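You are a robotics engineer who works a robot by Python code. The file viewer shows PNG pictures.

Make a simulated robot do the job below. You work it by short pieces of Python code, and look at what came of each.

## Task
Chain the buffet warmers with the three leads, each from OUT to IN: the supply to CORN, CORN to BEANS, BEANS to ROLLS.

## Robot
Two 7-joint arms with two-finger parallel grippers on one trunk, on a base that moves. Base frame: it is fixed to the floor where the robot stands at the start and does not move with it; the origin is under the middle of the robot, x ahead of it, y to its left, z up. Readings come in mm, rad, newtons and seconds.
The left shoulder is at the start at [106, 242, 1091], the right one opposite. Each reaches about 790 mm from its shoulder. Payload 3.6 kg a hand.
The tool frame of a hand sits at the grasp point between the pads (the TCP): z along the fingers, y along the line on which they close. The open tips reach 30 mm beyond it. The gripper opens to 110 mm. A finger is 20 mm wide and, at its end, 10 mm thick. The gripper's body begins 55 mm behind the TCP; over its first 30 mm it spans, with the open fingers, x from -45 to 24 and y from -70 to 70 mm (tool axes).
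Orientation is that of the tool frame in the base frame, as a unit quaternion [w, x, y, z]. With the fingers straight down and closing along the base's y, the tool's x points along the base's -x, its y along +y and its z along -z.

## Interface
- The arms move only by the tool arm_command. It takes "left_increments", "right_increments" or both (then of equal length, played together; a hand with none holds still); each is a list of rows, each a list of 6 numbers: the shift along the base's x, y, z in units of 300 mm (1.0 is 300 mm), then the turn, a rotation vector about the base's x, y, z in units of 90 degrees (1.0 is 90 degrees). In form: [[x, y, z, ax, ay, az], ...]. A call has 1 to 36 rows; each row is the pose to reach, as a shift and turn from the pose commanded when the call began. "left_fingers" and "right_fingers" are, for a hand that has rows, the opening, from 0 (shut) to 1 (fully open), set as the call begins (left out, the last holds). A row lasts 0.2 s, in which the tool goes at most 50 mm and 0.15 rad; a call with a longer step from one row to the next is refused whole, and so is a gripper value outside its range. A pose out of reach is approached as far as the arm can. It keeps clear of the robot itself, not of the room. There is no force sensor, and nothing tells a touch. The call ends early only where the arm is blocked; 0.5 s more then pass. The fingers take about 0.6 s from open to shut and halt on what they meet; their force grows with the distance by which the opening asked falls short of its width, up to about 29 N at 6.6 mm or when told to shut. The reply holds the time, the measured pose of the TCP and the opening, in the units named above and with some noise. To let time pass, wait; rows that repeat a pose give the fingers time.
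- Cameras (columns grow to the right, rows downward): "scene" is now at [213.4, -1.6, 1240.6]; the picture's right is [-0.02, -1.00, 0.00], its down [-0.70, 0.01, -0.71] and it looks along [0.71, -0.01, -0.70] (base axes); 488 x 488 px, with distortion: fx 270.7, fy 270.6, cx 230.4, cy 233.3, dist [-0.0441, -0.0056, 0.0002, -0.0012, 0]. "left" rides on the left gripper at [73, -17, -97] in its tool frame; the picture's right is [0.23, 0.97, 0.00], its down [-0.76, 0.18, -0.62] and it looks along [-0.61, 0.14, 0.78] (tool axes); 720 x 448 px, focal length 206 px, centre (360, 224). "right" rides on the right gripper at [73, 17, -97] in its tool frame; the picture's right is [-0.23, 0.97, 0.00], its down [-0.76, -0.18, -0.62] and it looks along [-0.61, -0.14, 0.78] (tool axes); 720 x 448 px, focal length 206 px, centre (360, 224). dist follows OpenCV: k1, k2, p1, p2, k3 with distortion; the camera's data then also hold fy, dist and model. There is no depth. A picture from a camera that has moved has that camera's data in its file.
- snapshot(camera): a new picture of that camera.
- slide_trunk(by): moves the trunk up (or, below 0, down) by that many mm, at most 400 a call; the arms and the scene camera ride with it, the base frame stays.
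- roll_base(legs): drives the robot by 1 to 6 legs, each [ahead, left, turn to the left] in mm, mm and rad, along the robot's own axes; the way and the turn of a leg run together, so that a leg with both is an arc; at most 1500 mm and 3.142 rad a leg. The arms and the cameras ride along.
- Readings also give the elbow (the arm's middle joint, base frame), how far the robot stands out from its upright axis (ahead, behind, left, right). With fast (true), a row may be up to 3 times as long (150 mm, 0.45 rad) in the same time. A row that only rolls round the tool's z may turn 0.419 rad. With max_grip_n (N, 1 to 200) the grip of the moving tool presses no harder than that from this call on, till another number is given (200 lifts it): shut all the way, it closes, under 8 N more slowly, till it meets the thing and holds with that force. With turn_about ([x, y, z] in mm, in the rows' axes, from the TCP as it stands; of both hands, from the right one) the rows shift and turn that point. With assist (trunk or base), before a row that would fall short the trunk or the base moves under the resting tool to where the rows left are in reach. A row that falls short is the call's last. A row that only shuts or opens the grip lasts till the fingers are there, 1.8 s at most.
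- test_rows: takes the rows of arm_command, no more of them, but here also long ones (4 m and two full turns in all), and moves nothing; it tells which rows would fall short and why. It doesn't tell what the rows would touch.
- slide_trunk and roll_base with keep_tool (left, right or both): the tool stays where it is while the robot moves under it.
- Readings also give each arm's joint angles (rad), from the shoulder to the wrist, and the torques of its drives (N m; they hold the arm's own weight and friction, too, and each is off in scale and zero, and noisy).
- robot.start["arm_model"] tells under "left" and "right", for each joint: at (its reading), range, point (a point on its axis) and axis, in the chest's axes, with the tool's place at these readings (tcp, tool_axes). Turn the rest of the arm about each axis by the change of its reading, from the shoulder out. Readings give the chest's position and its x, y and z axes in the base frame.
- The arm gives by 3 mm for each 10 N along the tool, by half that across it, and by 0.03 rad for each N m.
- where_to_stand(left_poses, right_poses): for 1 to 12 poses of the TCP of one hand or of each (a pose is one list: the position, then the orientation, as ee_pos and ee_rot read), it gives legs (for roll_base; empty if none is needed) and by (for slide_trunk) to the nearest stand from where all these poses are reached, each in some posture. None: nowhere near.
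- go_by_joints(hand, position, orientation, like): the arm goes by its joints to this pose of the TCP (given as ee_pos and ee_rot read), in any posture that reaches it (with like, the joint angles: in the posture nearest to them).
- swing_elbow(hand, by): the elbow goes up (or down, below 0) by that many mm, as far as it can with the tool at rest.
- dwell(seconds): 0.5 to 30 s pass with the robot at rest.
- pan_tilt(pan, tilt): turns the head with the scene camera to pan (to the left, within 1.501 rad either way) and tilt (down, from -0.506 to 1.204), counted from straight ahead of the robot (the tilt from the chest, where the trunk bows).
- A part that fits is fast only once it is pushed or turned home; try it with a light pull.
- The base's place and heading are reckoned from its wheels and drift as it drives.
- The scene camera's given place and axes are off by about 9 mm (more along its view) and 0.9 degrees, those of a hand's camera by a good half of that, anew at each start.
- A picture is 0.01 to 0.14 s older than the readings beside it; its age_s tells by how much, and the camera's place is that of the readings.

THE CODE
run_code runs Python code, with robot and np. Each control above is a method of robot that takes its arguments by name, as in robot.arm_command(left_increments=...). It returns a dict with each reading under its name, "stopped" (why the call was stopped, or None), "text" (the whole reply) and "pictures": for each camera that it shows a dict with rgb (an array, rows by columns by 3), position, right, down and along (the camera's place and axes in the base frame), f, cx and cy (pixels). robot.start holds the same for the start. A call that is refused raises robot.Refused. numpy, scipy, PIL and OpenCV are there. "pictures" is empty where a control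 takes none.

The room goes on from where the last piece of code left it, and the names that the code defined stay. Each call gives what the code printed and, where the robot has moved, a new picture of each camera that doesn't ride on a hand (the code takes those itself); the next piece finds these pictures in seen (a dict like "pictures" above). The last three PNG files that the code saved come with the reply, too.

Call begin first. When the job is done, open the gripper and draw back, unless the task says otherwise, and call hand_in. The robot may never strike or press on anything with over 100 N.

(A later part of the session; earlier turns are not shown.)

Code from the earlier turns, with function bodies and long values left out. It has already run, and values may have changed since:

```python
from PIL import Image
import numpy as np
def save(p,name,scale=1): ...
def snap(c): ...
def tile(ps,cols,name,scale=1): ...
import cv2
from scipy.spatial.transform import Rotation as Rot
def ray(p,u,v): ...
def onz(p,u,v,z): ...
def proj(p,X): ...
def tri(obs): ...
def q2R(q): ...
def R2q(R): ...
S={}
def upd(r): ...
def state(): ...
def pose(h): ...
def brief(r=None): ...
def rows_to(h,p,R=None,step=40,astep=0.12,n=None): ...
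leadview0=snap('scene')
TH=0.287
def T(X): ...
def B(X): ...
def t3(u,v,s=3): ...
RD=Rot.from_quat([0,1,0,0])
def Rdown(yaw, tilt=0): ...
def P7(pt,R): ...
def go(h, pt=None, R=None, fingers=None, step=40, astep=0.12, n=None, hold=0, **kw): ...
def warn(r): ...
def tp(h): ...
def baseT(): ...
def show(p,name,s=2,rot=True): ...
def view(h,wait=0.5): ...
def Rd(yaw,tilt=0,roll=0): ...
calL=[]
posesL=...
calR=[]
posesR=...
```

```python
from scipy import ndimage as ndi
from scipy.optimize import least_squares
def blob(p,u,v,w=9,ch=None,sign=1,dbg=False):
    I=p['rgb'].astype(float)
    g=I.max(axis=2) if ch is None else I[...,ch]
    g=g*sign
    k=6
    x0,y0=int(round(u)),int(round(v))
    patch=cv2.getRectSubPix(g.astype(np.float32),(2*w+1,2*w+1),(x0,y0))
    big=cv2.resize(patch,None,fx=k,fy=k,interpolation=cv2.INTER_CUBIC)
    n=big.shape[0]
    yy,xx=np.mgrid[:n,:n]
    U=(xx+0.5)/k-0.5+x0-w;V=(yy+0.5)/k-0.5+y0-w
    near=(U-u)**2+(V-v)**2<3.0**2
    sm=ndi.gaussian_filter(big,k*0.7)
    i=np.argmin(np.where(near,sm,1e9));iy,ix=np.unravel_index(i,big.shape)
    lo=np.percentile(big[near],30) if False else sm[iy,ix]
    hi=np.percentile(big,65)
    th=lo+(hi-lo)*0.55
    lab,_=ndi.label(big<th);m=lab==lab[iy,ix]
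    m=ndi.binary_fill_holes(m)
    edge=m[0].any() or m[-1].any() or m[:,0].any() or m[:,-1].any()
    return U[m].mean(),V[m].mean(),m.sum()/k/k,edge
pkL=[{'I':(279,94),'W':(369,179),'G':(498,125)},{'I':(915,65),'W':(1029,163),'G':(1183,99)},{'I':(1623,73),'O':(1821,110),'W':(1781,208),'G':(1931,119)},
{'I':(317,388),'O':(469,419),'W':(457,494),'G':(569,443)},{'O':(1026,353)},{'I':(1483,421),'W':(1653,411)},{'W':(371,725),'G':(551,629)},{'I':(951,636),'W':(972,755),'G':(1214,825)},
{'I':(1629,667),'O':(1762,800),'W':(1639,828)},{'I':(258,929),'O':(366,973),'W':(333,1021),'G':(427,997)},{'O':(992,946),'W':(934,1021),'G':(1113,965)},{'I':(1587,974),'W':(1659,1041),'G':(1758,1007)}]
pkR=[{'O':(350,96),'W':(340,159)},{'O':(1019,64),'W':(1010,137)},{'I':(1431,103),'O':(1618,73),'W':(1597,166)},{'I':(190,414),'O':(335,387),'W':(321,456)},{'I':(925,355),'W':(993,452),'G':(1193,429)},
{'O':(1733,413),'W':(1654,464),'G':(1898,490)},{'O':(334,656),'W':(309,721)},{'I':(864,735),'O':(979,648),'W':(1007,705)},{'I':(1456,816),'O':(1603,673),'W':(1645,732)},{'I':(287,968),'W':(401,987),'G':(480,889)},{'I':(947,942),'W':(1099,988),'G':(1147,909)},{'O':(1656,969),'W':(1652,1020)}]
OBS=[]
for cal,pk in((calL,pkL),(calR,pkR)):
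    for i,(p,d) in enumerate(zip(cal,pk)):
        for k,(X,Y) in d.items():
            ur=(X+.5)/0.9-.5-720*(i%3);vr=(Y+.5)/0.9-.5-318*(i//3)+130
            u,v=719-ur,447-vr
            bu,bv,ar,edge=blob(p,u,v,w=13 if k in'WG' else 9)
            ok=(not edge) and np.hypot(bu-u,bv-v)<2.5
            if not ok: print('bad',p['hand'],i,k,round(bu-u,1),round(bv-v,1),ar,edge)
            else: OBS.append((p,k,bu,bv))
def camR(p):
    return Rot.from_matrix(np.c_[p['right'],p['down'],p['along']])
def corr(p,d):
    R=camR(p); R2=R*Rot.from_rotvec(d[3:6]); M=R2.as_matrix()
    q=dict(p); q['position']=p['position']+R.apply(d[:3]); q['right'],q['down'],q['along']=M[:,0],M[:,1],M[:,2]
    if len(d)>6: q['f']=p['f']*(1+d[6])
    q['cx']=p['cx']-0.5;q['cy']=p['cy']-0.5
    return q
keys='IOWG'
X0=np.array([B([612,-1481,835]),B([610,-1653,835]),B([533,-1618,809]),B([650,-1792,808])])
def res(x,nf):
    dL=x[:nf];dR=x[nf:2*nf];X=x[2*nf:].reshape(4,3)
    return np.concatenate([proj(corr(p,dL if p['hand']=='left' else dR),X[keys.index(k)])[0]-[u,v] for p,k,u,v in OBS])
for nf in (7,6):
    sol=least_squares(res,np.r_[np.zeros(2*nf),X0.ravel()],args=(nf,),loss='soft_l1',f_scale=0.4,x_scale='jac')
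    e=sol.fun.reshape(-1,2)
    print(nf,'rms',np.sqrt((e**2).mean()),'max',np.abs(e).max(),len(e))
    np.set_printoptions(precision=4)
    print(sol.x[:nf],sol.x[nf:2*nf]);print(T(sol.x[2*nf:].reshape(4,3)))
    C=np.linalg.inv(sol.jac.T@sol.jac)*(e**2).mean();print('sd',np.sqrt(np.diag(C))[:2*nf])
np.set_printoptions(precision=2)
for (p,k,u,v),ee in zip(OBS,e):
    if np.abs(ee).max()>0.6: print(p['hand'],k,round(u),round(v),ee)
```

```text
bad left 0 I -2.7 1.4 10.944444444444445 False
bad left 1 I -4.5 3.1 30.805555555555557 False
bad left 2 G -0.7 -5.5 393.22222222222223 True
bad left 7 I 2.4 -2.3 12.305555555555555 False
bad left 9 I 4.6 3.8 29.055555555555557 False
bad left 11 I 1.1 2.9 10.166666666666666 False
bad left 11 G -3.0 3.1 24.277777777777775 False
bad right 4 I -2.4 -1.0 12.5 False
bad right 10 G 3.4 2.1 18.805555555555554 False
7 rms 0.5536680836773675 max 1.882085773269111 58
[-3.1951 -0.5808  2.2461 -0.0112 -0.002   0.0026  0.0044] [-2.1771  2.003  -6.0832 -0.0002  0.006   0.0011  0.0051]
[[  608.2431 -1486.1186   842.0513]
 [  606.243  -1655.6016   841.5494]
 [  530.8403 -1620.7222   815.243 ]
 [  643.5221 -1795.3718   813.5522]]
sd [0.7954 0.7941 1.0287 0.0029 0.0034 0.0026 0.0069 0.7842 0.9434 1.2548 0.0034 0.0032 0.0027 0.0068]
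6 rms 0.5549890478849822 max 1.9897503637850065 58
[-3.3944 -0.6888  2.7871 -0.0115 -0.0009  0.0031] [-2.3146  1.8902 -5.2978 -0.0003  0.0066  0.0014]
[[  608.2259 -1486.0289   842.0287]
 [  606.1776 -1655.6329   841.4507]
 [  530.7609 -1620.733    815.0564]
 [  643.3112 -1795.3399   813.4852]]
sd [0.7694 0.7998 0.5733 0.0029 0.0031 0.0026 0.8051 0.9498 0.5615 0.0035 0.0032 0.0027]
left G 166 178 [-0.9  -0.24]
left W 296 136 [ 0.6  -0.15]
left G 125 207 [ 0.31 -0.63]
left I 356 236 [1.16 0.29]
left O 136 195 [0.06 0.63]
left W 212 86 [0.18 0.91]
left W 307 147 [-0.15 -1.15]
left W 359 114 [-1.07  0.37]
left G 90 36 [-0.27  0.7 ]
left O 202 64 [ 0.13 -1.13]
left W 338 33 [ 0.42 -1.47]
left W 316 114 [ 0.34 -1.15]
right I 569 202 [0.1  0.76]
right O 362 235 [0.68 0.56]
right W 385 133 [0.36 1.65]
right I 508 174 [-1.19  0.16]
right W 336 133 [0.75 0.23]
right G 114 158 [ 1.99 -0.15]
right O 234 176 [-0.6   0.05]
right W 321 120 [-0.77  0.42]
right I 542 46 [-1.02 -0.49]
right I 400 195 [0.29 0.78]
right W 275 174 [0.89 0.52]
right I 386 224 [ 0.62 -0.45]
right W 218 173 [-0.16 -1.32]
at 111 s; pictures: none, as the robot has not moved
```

```python
CAL={'left':sol.x[:6].copy(),'right':sol.x[6:12].copy()}
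def C(p): return corr(p,CAL[p['hand']])
def rect(q,O,e1,e2,n1,n2,s,img=None,interp=cv2.INTER_CUBIC):
    # pixel (i,j) -> O+e1*s*j+e2*s*i
    jj,ii=np.meshgrid(np.arange(n1),np.arange(n2))
    X=O+jj[...,None]*s*e1+ii[...,None]*s*e2
    Xf=X.reshape(-1,3)
    uv=proj(q,Xf).reshape(n2,n1,2).astype(np.float32)
    beh=((Xf-q['position'])@q['along']).reshape(n2,n1)<10
    uv[beh]=-100
    return cv2.remap(q['rgb'] if img is None else img,uv[...,0],uv[...,1],interp,borderValue=0)
# gripper masks from the temporal behaviour: hand-drawn polygon (rotated 2x picture coordinates)
def polymask(polys):
    m=np.full((448,720),255,np.uint8)
    for pl in polys: cv2.fillPoly(m,[np.round(np.array(pl)/2).astype(np.int32)],0)
    return cv2.erode(m,np.ones((9,9),np.uint8),borderValue=0)
mL=np.rot90(polymask([[(130,0),(250,165),(360,310),(470,440),(535,505),(580,465),(520,325),(950,385),(870,510),(872,575),(915,575),(975,535),(1085,428),(1160,380),(1220,310),(1200,230),(1410,0)]]),2).copy()
mR=polymask([[(230,896),(350,700),(390,600),(440,560),(500,455),(545,400),(580,400),(598,445),(555,560),(940,495),(875,385),(878,328),(915,328),(975,372),(1060,468),(1125,505),(1150,605),(1360,896)]])
MASK={'left':mL,'right':mR}
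XI,XO=sol.x[12:15],sol.x[15:18]
e1=(XO-XI);e1[2]=0;e1/=np.linalg.norm(e1);e2=np.array([0,0,-1.])
Of=XI-e1*45-e2*40
allv=calL+calR
tile([rect(C(p),Of,e1,e2,520,170,0.5)*(rect(C(p),Of,e1,e2,520,170,0.5,MASK[p['hand']],cv2.INTER_NEAREST)[...,None]>0) for p in allv],3,'a.png')
ZT=805
Ot=B([720,-1300,ZT]);t1=B([0,-1,0]);t2=B([-1,0,0])
tile([rect(C(p),Ot,t1,t2,600,340,1)*(rect(C(p),Ot,t1,t2,600,340,1,MASK[p['hand']],cv2.INTER_NEAREST)[...,None]>0) for p in allv[::2]],3,'b.png')
```

```text
at 111 s; pictures: a.png, b.png
```

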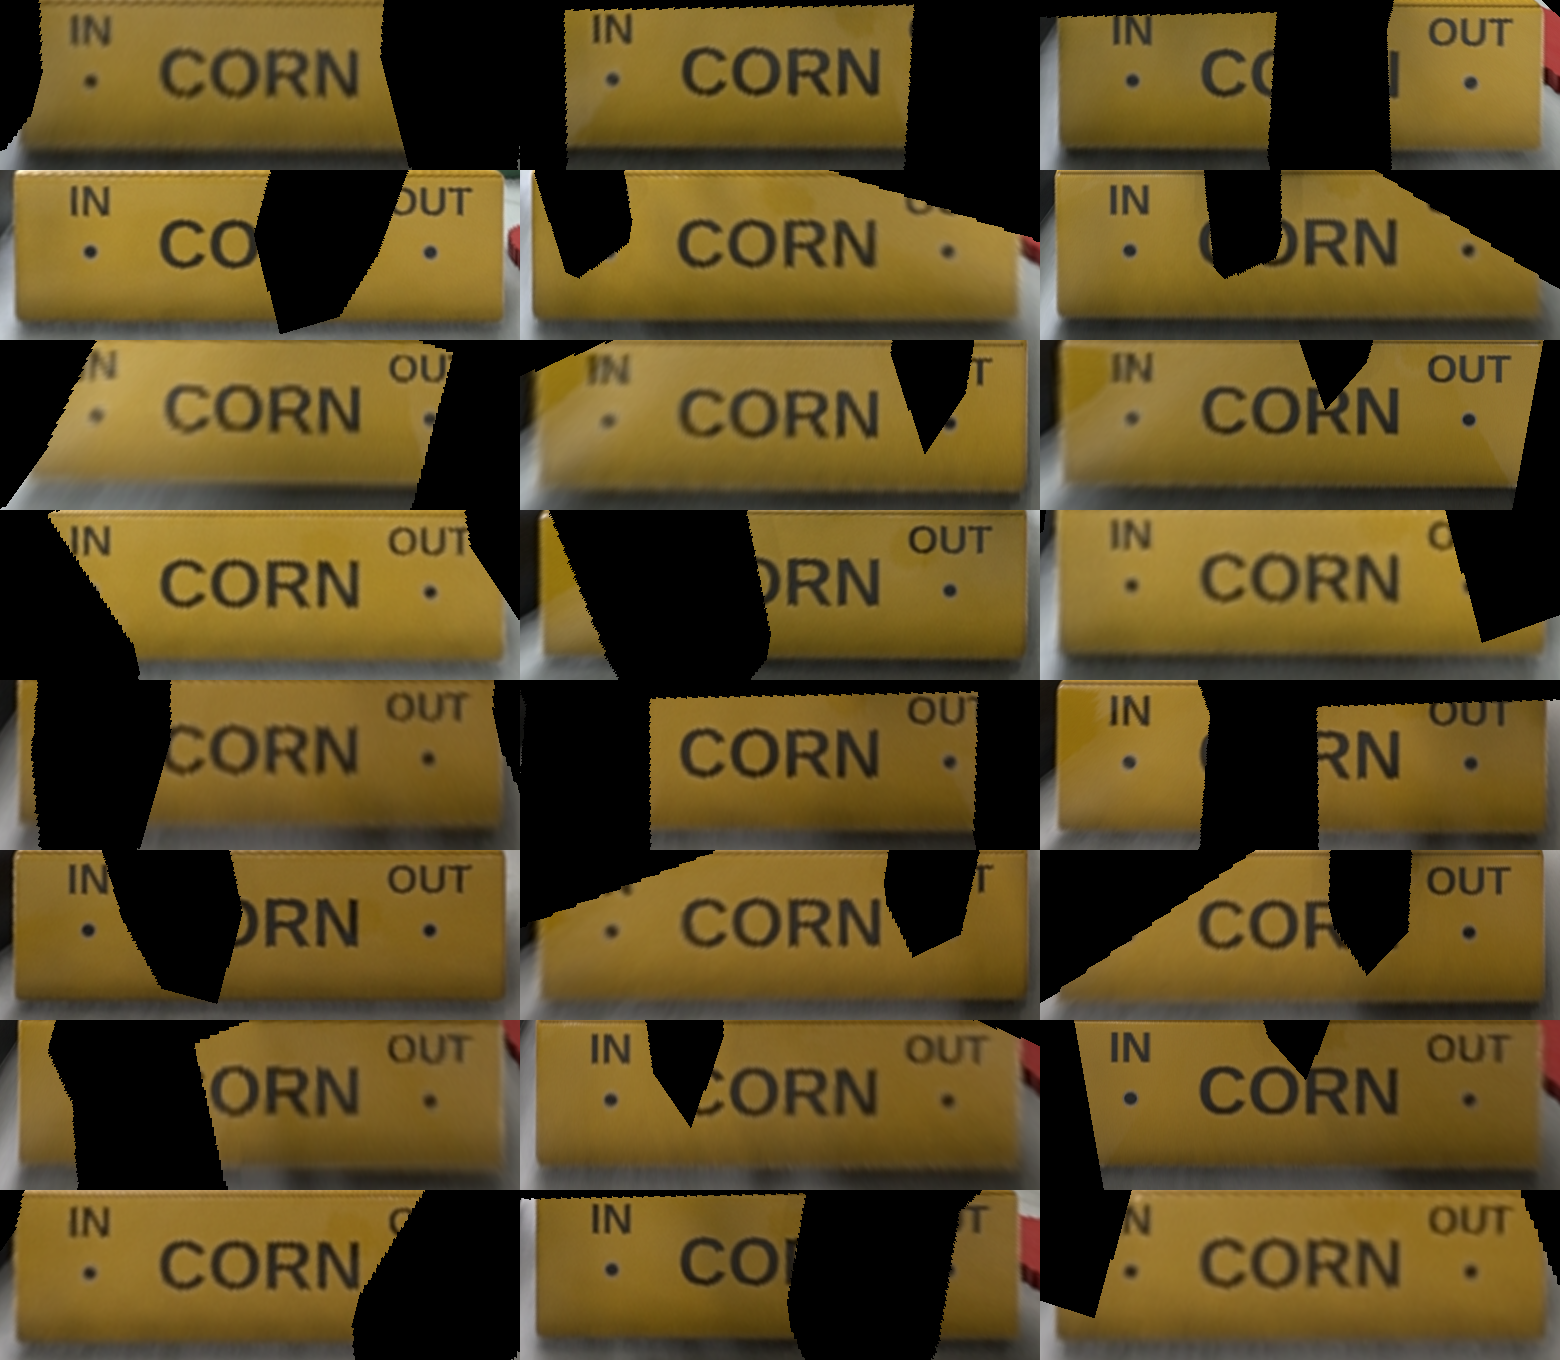

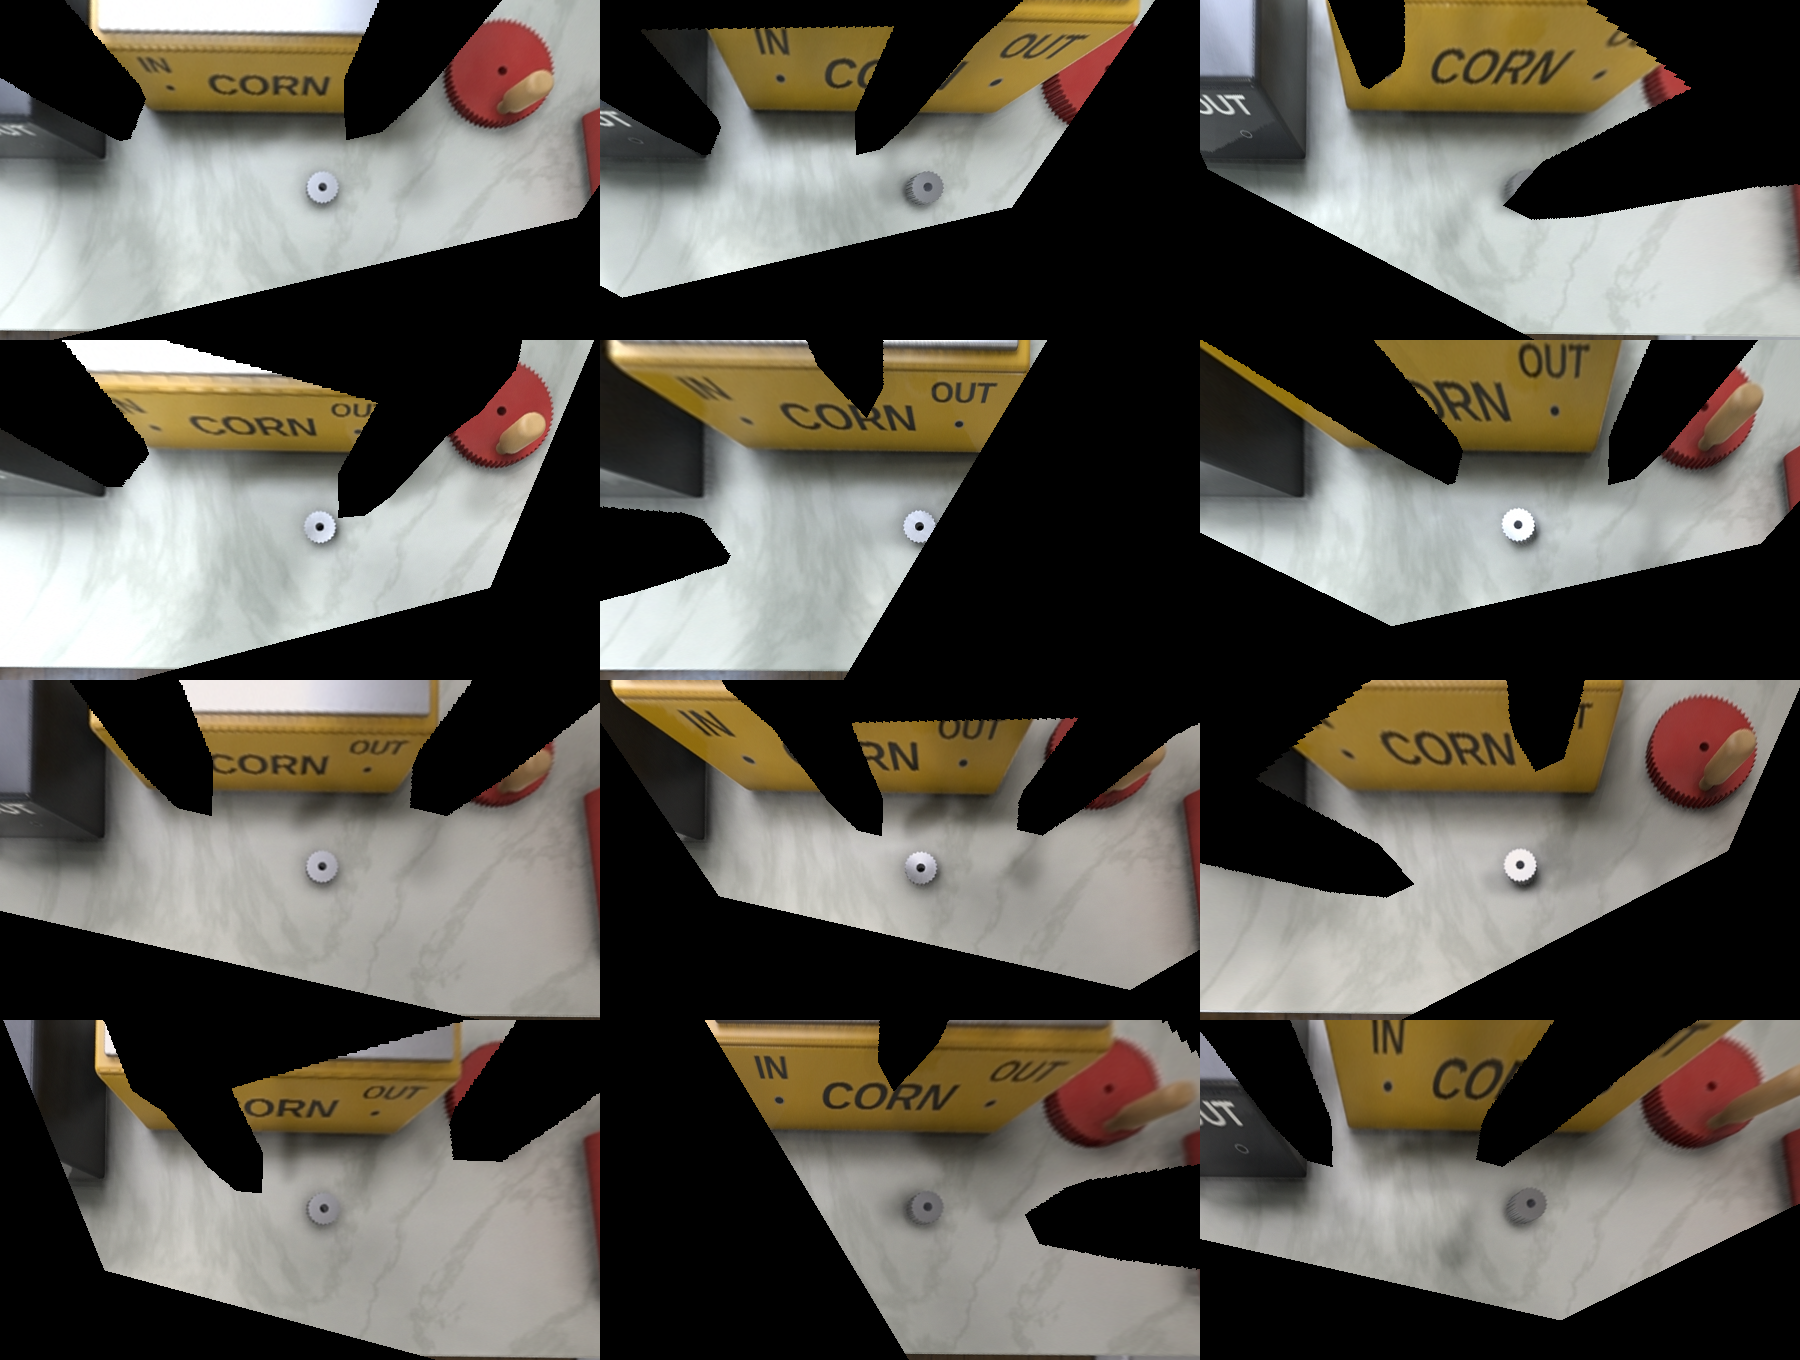

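```python
from scipy.sparse import lil_matrix
def hp(g,m,s1,s2):
    m=m.astype(np.float32)
    a=ndi.gaussian_filter(g*m,s1)/(ndi.gaussian_filter(m,s1)+1e-6)
    b=ndi.gaussian_filter(g*m,s2)/(ndi.gaussian_filter(m,s2)+1e-6)
    return ((a-b)/(b+5)*m).astype(np.float32)
def subpk(c):
    iy,ix=np.unravel_index(np.argmax(c),c.shape)
    if iy in(0,c.shape[0]-1) or ix in(0,c.shape[1]-1): return None
    w=c[iy-1:iy+2,ix-1:ix+2]
    gx=(w[1,2]-w[1,0])/2;gy=(w[2,1]-w[0,1])/2
    H=np.array([[w[1,2]+w[1,0]-2*w[1,1],(w[2,2]+w[0,0]-w[0,2]-w[2,0])/4],[0,w[2,1]+w[0,1]-2*w[1,1]]]);H[1,0]=H[0,1]
    ev=np.linalg.eigvalsh(-H)
    if ev[0]<=0: return None
    d=-np.linalg.solve(H,[gx,gy])
    if np.abs(d).max()>1: return None
    return ix+d[0],iy+d[1],c[iy,ix],ev
def plane_matches(qs,O,e1,e2,n1,n2,s,centres,hw,sr,s1,s2,maskf,thr,tag):
    Hs=[];Ms=[]
    for q in qs:
        im=rect(q,O,e1,e2,n1,n2,s).astype(np.float32)
        m=(rect(q,O,e1,e2,n1,n2,s,MASK[q['hand']],cv2.INTER_NEAREST)>0)&maskf(im)
        Hs.append(hp(im[...,:2].mean(axis=2),m,s1,s2));Ms.append(m)
    ref=(np.sum(Hs,0)/(np.sum(Ms,0)+1e-3)).astype(np.float32)
    out=[]
    for ci,(cx,cy) in enumerate(centres):
        tpl=ref[cy-hw:cy+hw+1,cx-hw:cx+hw+1]
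        for vi,q in enumerate(qs):
            sl=(slice(cy-hw-sr,cy+hw+sr+1),slice(cx-hw-sr,cx+hw+sr+1))
            if cy-hw-sr<0 or cx-hw-sr<0 or Hs[vi][sl].shape!=(2*(hw+sr)+1,)*2: continue
            if not Ms[vi][cy-hw:cy+hw+1,cx-hw:cx+hw+1].all(): continue
            c=cv2.matchTemplate(Hs[vi][sl],tpl,cv2.TM_CCOEFF_NORMED)
            r=subpk(c)
            if r is None or r[2]<thr or r[3][0]<0.15*r[3][1]: continue
            X=O+e1*s*(cx+r[0]-sr)+e2*s*(cy+r[1]-sr)
            out.append((vi,(tag,ci),*proj(q,X)[0],O+e1*s*cx+e2*s*cy))
    return out,ref
def marble(im):
    mx=im.max(2);mn=im.min(2)
    m=(mx-mn<0.16*mx+3)&(mx>70)&(mx<250)
    yy,xx=np.mgrid[:im.shape[0],:im.shape[1]]
    m&=(yy>125)&(yy<322)&~((xx<120)&(yy<175))&((xx-322)**2+(yy-187)**2>32**2)&~((xx>430)&(yy<140))
    return ndi.binary_erosion(m,iterations=2)
PV=np.zeros((24,6))
for it in range(3):
    qs=[corr(p,CAL[p['hand']]+PV[i]) for i,p in enumerate(allv)]
    mf,reff=plane_matches(qs,Of,e1,e2,520,170,0.5,[(90,80),(430,80),(90,31),(430,31),(184,73),(235,73),(288,73),(336,73)],17,8,1.2,10,lambda im:np.ones(im.shape[:2],bool),0.8,'f')
    Ot=B([720,-1300,ZT])
    mt,reft=plane_matches(qs,Ot,t1,t2,600,340,1,[(x,y) for x in range(30,580,22) for y in range(145,305,22)],16,4,1.0,5,marble,0.7,'t')
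    M=mf+mt
    ids=sorted({m[1] for m in M});cnt={k:sum(m[1]==k for m in M) for k in ids};ids=[k for k in ids if cnt[k]>=4]
    M=[m for m in M if m[1] in ids]
    pid=np.array([ids.index(m[1]) for m in M]);vid=np.array([m[0] for m in M]);uv=np.array([m[2:4] for m in M])
    P0=np.zeros((len(ids),3));P0[pid]=[m[4] for m in M];isT=np.array([k[0]=='t' for k in ids])
    def resb(x):
        d={'left':x[:6],'right':x[6:12]};pv=x[13:13+144].reshape(24,6);X=x[157:].reshape(-1,3)
        e=np.zeros((len(M),2))
        for i,p in enumerate(allv):
            s=vid==i
            if s.any(): e[s]=proj(corr(p,d[p['hand']]+pv[i]),X[pid[s]])-uv[s]
        return np.r_[e.ravel()/0.3,(pv/np.r_[[0.5]*3,[0.003]*3]).ravel(),(X[isT,2]-x[12])/0.05]
    x0=np.r_[CAL['left'],CAL['right'],ZT,PV.ravel(),P0.ravel()]
    so=least_squares(resb,x0,loss='soft_l1',f_scale=2,x_scale='jac',max_nfev=15)
    x=so.x;CAL={'left':x[:6].copy(),'right':x[6:12].copy()};ZT=x[12];PV=x[13:157].reshape(24,6)
    e=so.fun[:2*len(M)]*0.3
    np.set_printoptions(precision=4)
    print(len(mf),len(mt),len(ids),'med',np.median(np.abs(e)),'ZT',ZT);print(CAL)
    Xs=x[157:].reshape(-1,3)
    XI,XO=Xs[ids.index(('f',0))],Xs[ids.index(('f',1))]
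    e1=(XO-XI);e1[2]=0;e1/=np.linalg.norm(e1);Of=XI-e1*45-e2*40
    print(T(Xs[~isT]))
print('pv sd',PV.std(0));print(np.c_[PV[:,:3],PV[:,3:]*1000].round(1))
Cv=np.linalg.inv(so.jac.T@so.jac);print(np.sqrt(np.diag(Cv))[:13])
```

```text
110 979 105 med 0.10383439244480996 ZT 802.7969686292982
{'left': array([-2.9931,  1.42  ,  2.1174, -0.0031, -0.0029,  0.0028]), 'right': array([-1.3731,  1.9109, -5.7288, -0.0019,  0.0022,  0.0011])}
[[  608.4755 -1485.966    842.1105]
 [  605.9789 -1656.2712   842.6679]
 [  608.8829 -1485.8079   866.3834]
 [  606.4446 -1656.279    866.8924]
 [  608.2251 -1532.8794   845.3259]
 [  607.9035 -1558.5513   845.2759]
 [  607.5217 -1585.1511   845.3604]]
111 1078 113 med 0.07886136872987493 ZT 800.2214066485286
{'left': array([-2.6927, -0.2013,  3.1251, -0.0046, -0.0043,  0.0039]), 'right': array([-1.4231,  0.0405, -4.7548, -0.0042,  0.0016,  0.0029])}
[[  608.8528 -1485.8574   840.0875]
 [  606.0549 -1656.2355   840.0676]
 [  609.2364 -1485.6895   864.2225]
 [  606.4456 -1656.4833   864.2439]
 [  608.5121 -1532.8505   843.1385]
 [  608.1355 -1558.4427   843.0275]
 [  607.6993 -1585.0756   843.0079]]
111 1081 111 med 0.07841594393264018 ZT 800.21556578798
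{'left': array([-2.6752, -0.2912,  3.0786, -0.0052, -0.0045,  0.004 ]), 'right': array([-1.4583, -0.0227, -4.8119, -0.0047,  0.0015,  0.0031])}
[[  608.8561 -1485.9017   840.1501]
 [  606.0536 -1655.8751   840.1703]
 [  609.2156 -1485.7388   864.2637]
 [  606.4227 -1656.0891   864.3395]
 [  608.5331 -1532.7903   843.1883]
 [  608.1456 -1558.3197   843.1086]
 [  607.6992 -1584.8876   843.1106]]
pv sd [0.4074 0.3917 0.4908 0.001  0.0011 0.0008]
[[ 0.2  0.5 -0.6 -1.4 -1.1  1.1]
 [ 0.8 -0.1  0.  -0.1 -0.6  0.7]
 [ 0.3  0.4 -0.5 -0.4  2.4 -0.4]
 [-0.  -0.2  0.4 -1.3  0.1 -0.6]
 [-0.7  0.2  0.5 -1.2 -0.8  0.1]
 [-0.5  0.2  0.3 -0.1 -1.3  0. ]
 [ 0.  -0.2 -0.8  1.7  0.1 -0.4]
 [-0.2 -0.   0.1 -0.8 -2.8  0.5]
 [ 0.2 -0.5 -0.2  0.1  0.1  1.2]
 [ 0.2  0.5 -0.  -0.1  1.  -0.9]
 [-0.5 -0.3 -0.1  1.5  0.8 -1.3]
 [ 0.1 -0.5  0.8  2.   2.   0. ]
 [-0.7 -0.2 -0.3  1.5  0.9  0.1]
 [-0.3  0.3 -0.2 -0.3  1.4 -0.2]
 [ 0.2  0.7  0.4 -0.5 -0.2 -0.7]
 [-0.1 -0.7  0.8  0.5 -1.2 -0.6]
 [ 0.5 -0.2  0.2 -0.8 -1.   1.8]
 [-0.6  0.6 -0.1  0.2 -0.3  1.2]
 [ 0.5 -0.1  0.4 -1.   0.3 -0.6]
 [-0.3  0.3 -1.1  0.4 -1.1  0. ]
 [-0.4 -0.6  0.  -0.2  0.  -1.4]
 [ 0.3  0.3  0.5 -1.3 -0.4 -0.1]
 [ 0.4 -0.4 -0.9  0.3  0.6  0.2]
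 [ 0.4  0.  -0.1  1.4  1.   0.3]]
[0.3769 0.4863 0.5646 0.0012 0.0017 0.0016 0.3787 0.4901 0.5796 0.0012 0.0017 0.0016 0.5925]
at 111 s; pictures: none, as the robot has not moved
```

```python
np.set_printoptions(precision=2)
ZT=800.2
for n,(u,v) in {'blueA':(750,797),'blueB':(820,748),'orA':(950,607),'orB':(962,542),'blkA':(1275,188),'blkB':(1212,150),'washer':(1037,152),'pot':(285,700),'blkloop':(600,520),'cardR':(878,262),'cardL':(50,262),'lid':(1210,365)}.items():
    print(n,T(onz(leadview0,200+u/7-0.43,140+v/7-0.43,806)))
go('right',[400,-1890,1100],Rd(0))
cornview0=snap('scene')
upd(robot.roll_base(legs=[[-30,0,0],[0,1330,0]])); brief(); print(baseT())
upd(robot.pan_tilt(pan=0,tilt=0.8))
l1=snap('scene');save(l1,'a.png',3)
```

```text
blueA [ 472.58 -190.22  806.  ]
blueB [ 496.61 -223.19  806.  ]
orA [ 571.65 -295.06  806.  ]
orB [ 609.46 -309.68  806.  ]
blkA [ 865.25 -545.19  806.  ]
blkB [ 897.73 -521.35  806.  ]
washer [ 893.67 -422.32  806.  ]
pot [521.02  -5.32 806.  ]
blkloop [ 622.09 -148.69  806.  ]
cardR [ 800.64 -313.94  806.  ]
cardL [798.24 107.34 806.  ]
lid [ 725.98 -462.14  806.  ]
t 120.8 stopped None base [97.4, -199.3, 0.285]
  left [326.4, 207.0, 1098.5] [-0.001, -0.139, 0.99, 0.003] open 110.1 q [2.702, 1.351, -2.105, 2.311, 2.744, -2.175, 1.698]
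  right [507.3, -418.0, 1100.9] [0.001, -0.142, 0.99, -0.002] open 110.2 q [2.574, 1.339, -1.962, 2.313, 2.766, -2.197, 1.752]
(array([  37.  , -218.72]), -0.0020000000000000018)
at 122 s; pictures: scene, a.png
```

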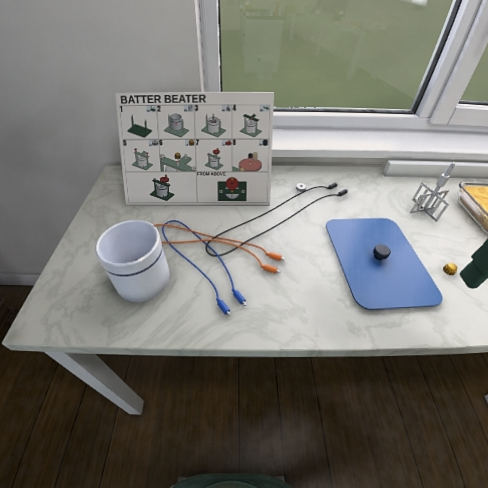

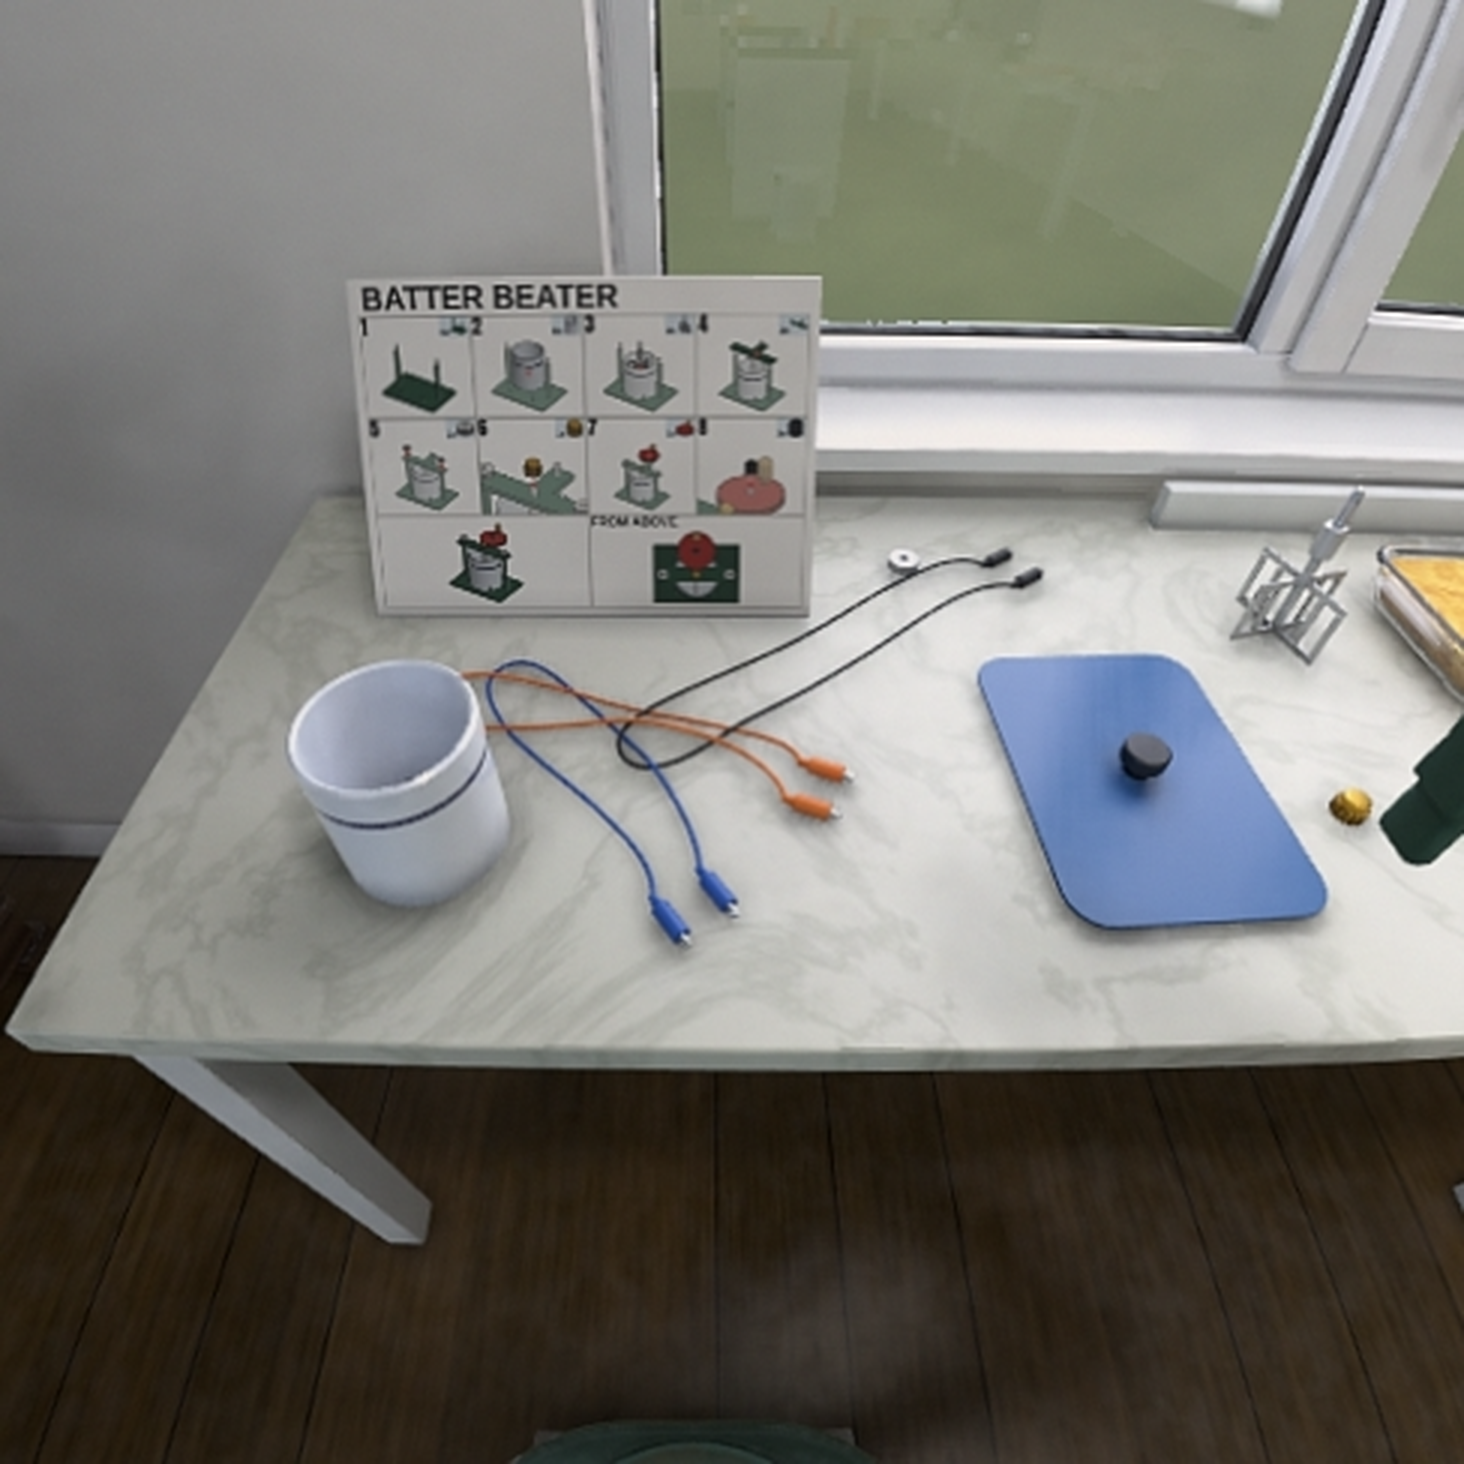

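```python
def top(p,a1,l1_,na,nl,s=1.0,z=None):
    # rectified view from above: picture up = ahead, right = -left ; (a1,l1_) top-left corner
    z=ZT+2 if z is None else z
    q=C(p) if 'hand' in p else p
    return rect(q,B([a1,l1_,z]),B([0,-1,0]),B([-1,0,0]),int(nl/s),int(na/s),s)
go('right',[540,-260,1020],Rd(0))
go('right',[620,-200,950],Rd(0.5,-0.1))
v1=view('right')
go('right',[560,-260,890],Rd(0,-0.2))
v2=view('right')
show(v1,'a.png');show(v2,'b.png')
Image.fromarray(top(v1,800,80,400,480,0.35)).save('c.png')
```

```text
at 128 s; pictures: scene, a.png, b.png, c.png
```

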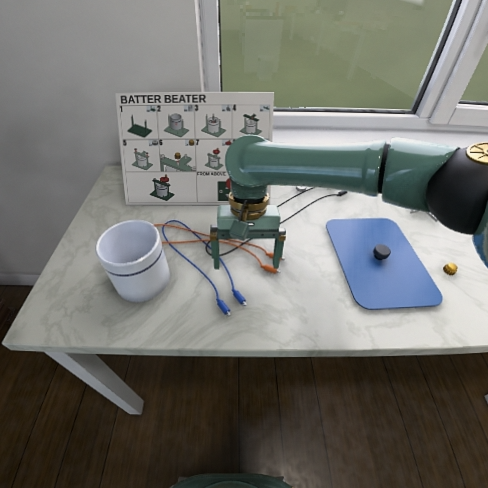

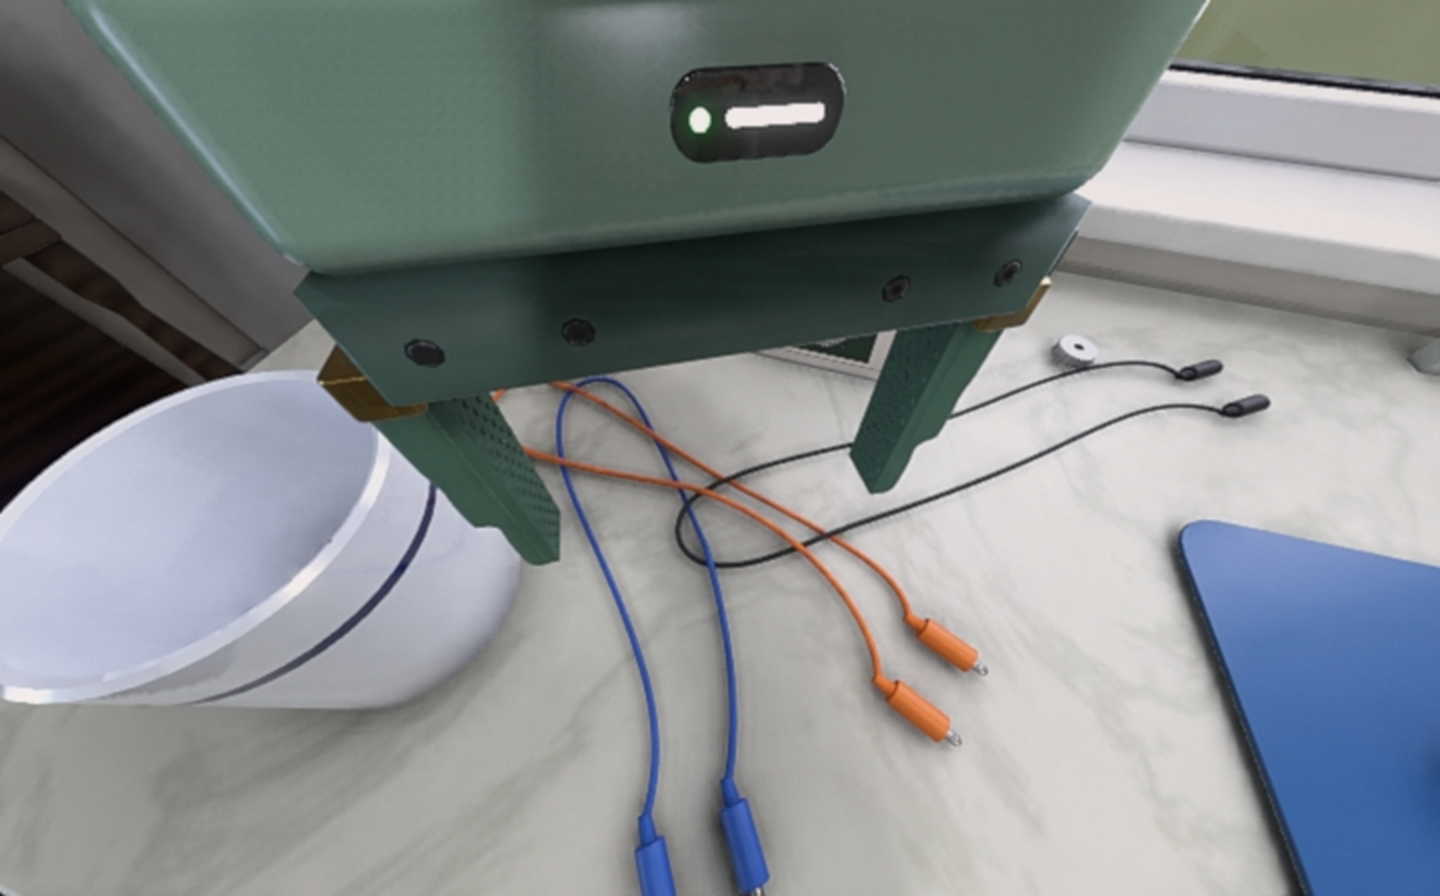

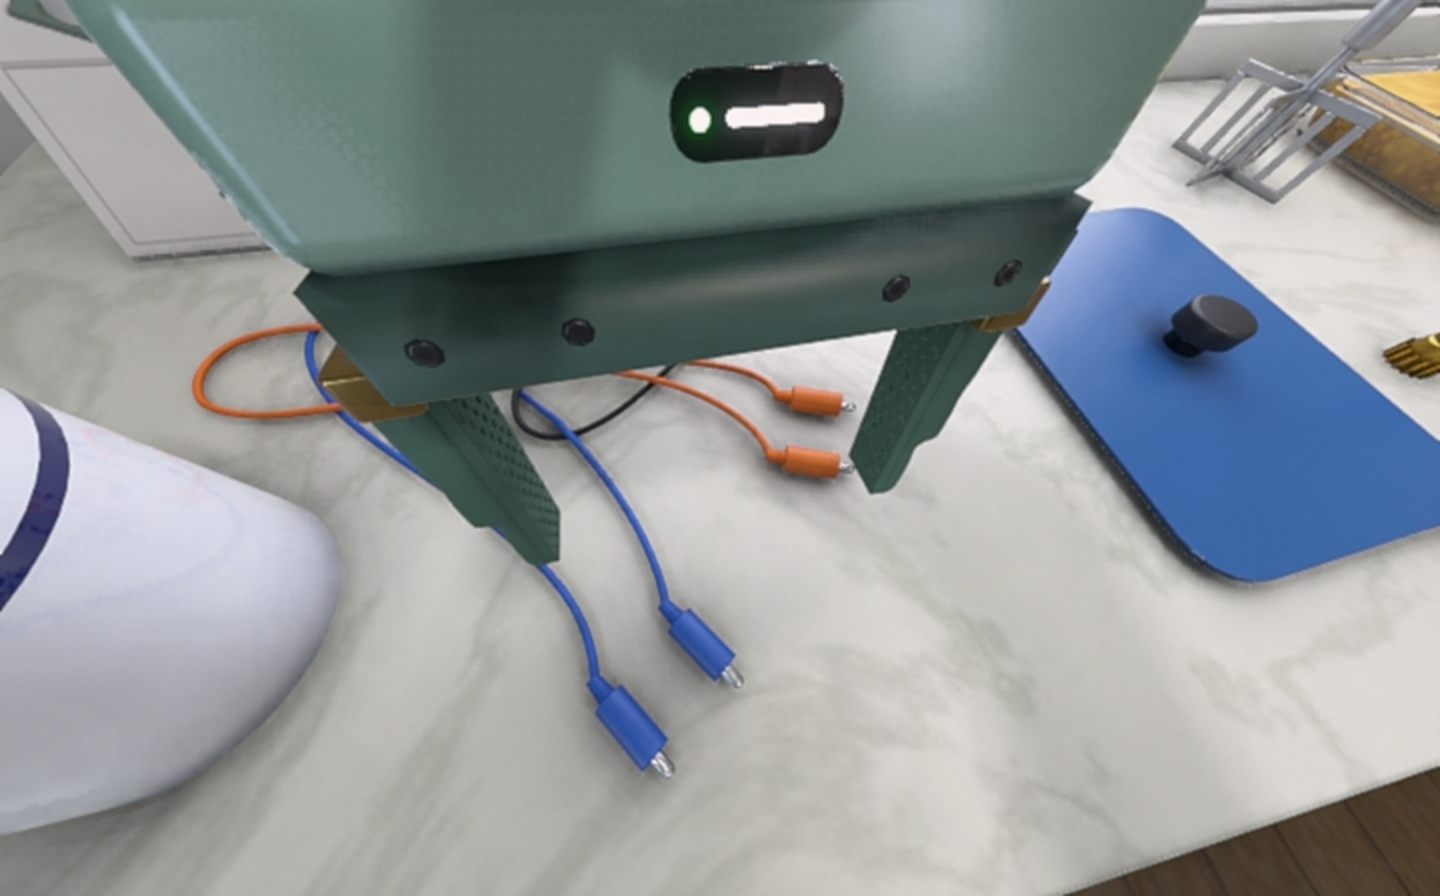

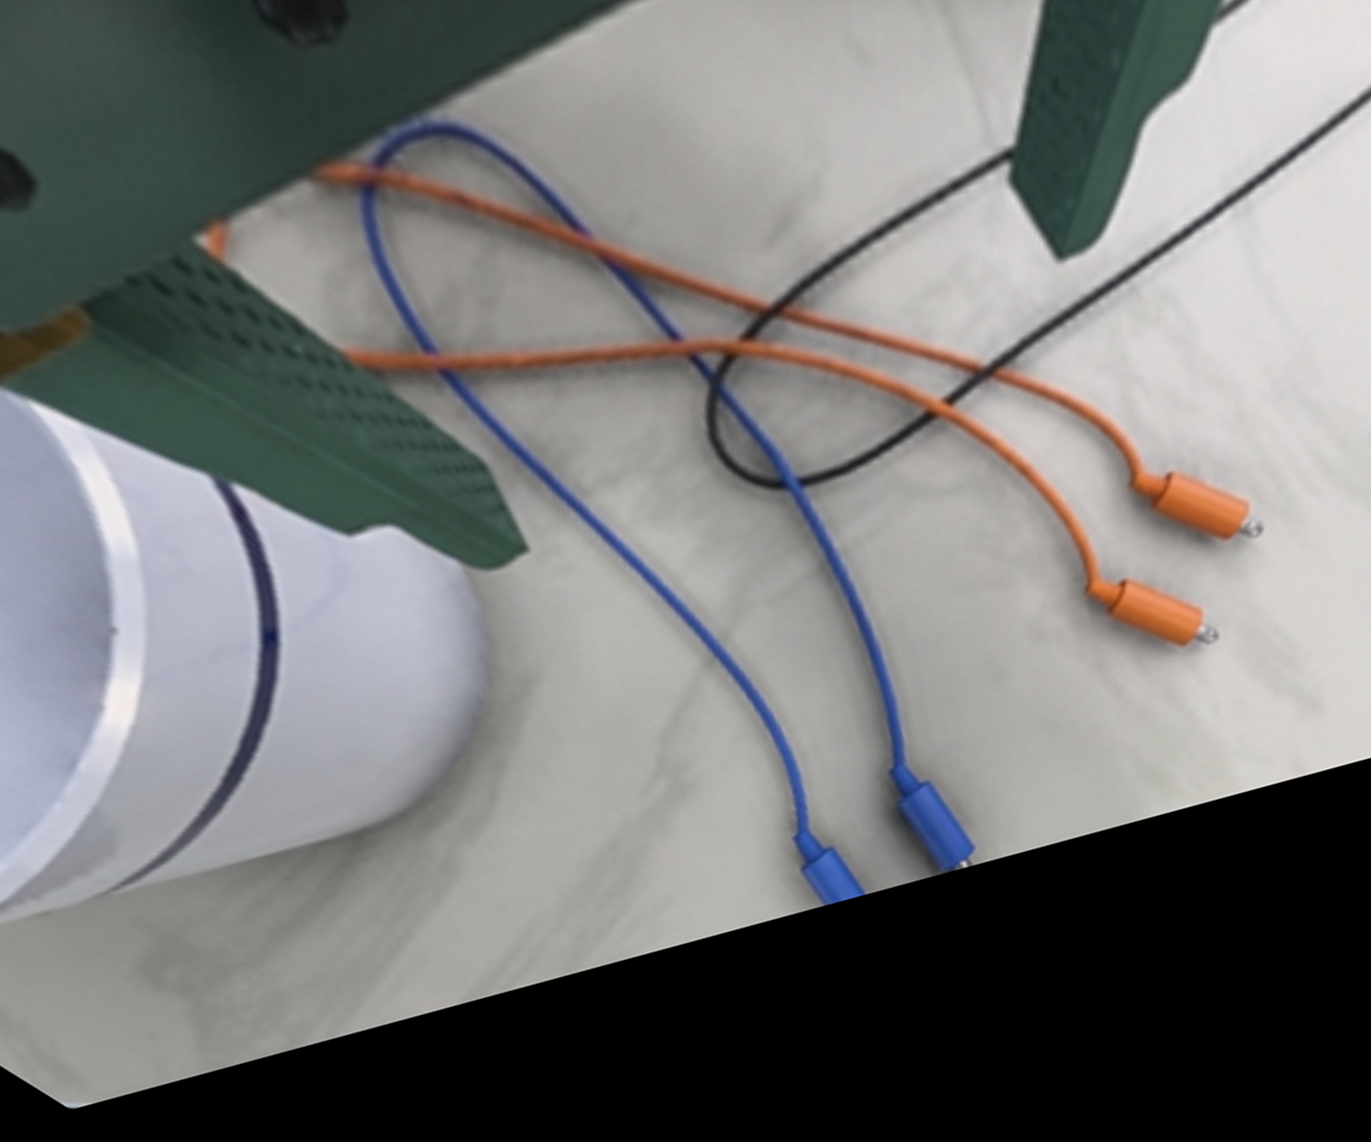

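```python
go('right',[655,-185,852],Rd(0.0,0.0))
v3=view('right')
go('right',[640,-180,860],Rd(1.2,0.35))
v4=view('right')
def crop(p,X,w,h,s,name=None,rot=True):
    q=C(p) if 'hand' in p else p
    u,v=proj(q,X)[0]
    im=Image.fromarray(p['rgb']).crop((int(u-w/2),int(v-h/2),int(u+w/2),int(v+h/2))).resize((w*s,h*s),Image.BICUBIC)
    if rot and 'hand' in p: im=im.rotate(180)
    if name: im.save(name)
    return np.array(im)
Xc=B([655,-190,802])
crop(v3,Xc,200,130,7,'a.png');crop(v4,Xc,200,130,7,'b.png');show(v4,'c.png')
```

```text
!! right hand out of reach, approached as far as the arm can: row 4 (row 4: the arm is stretched; short by 23.0 mm and 0.035 rad)
at 134 s; pictures: scene, a.png, b.png, c.png
```

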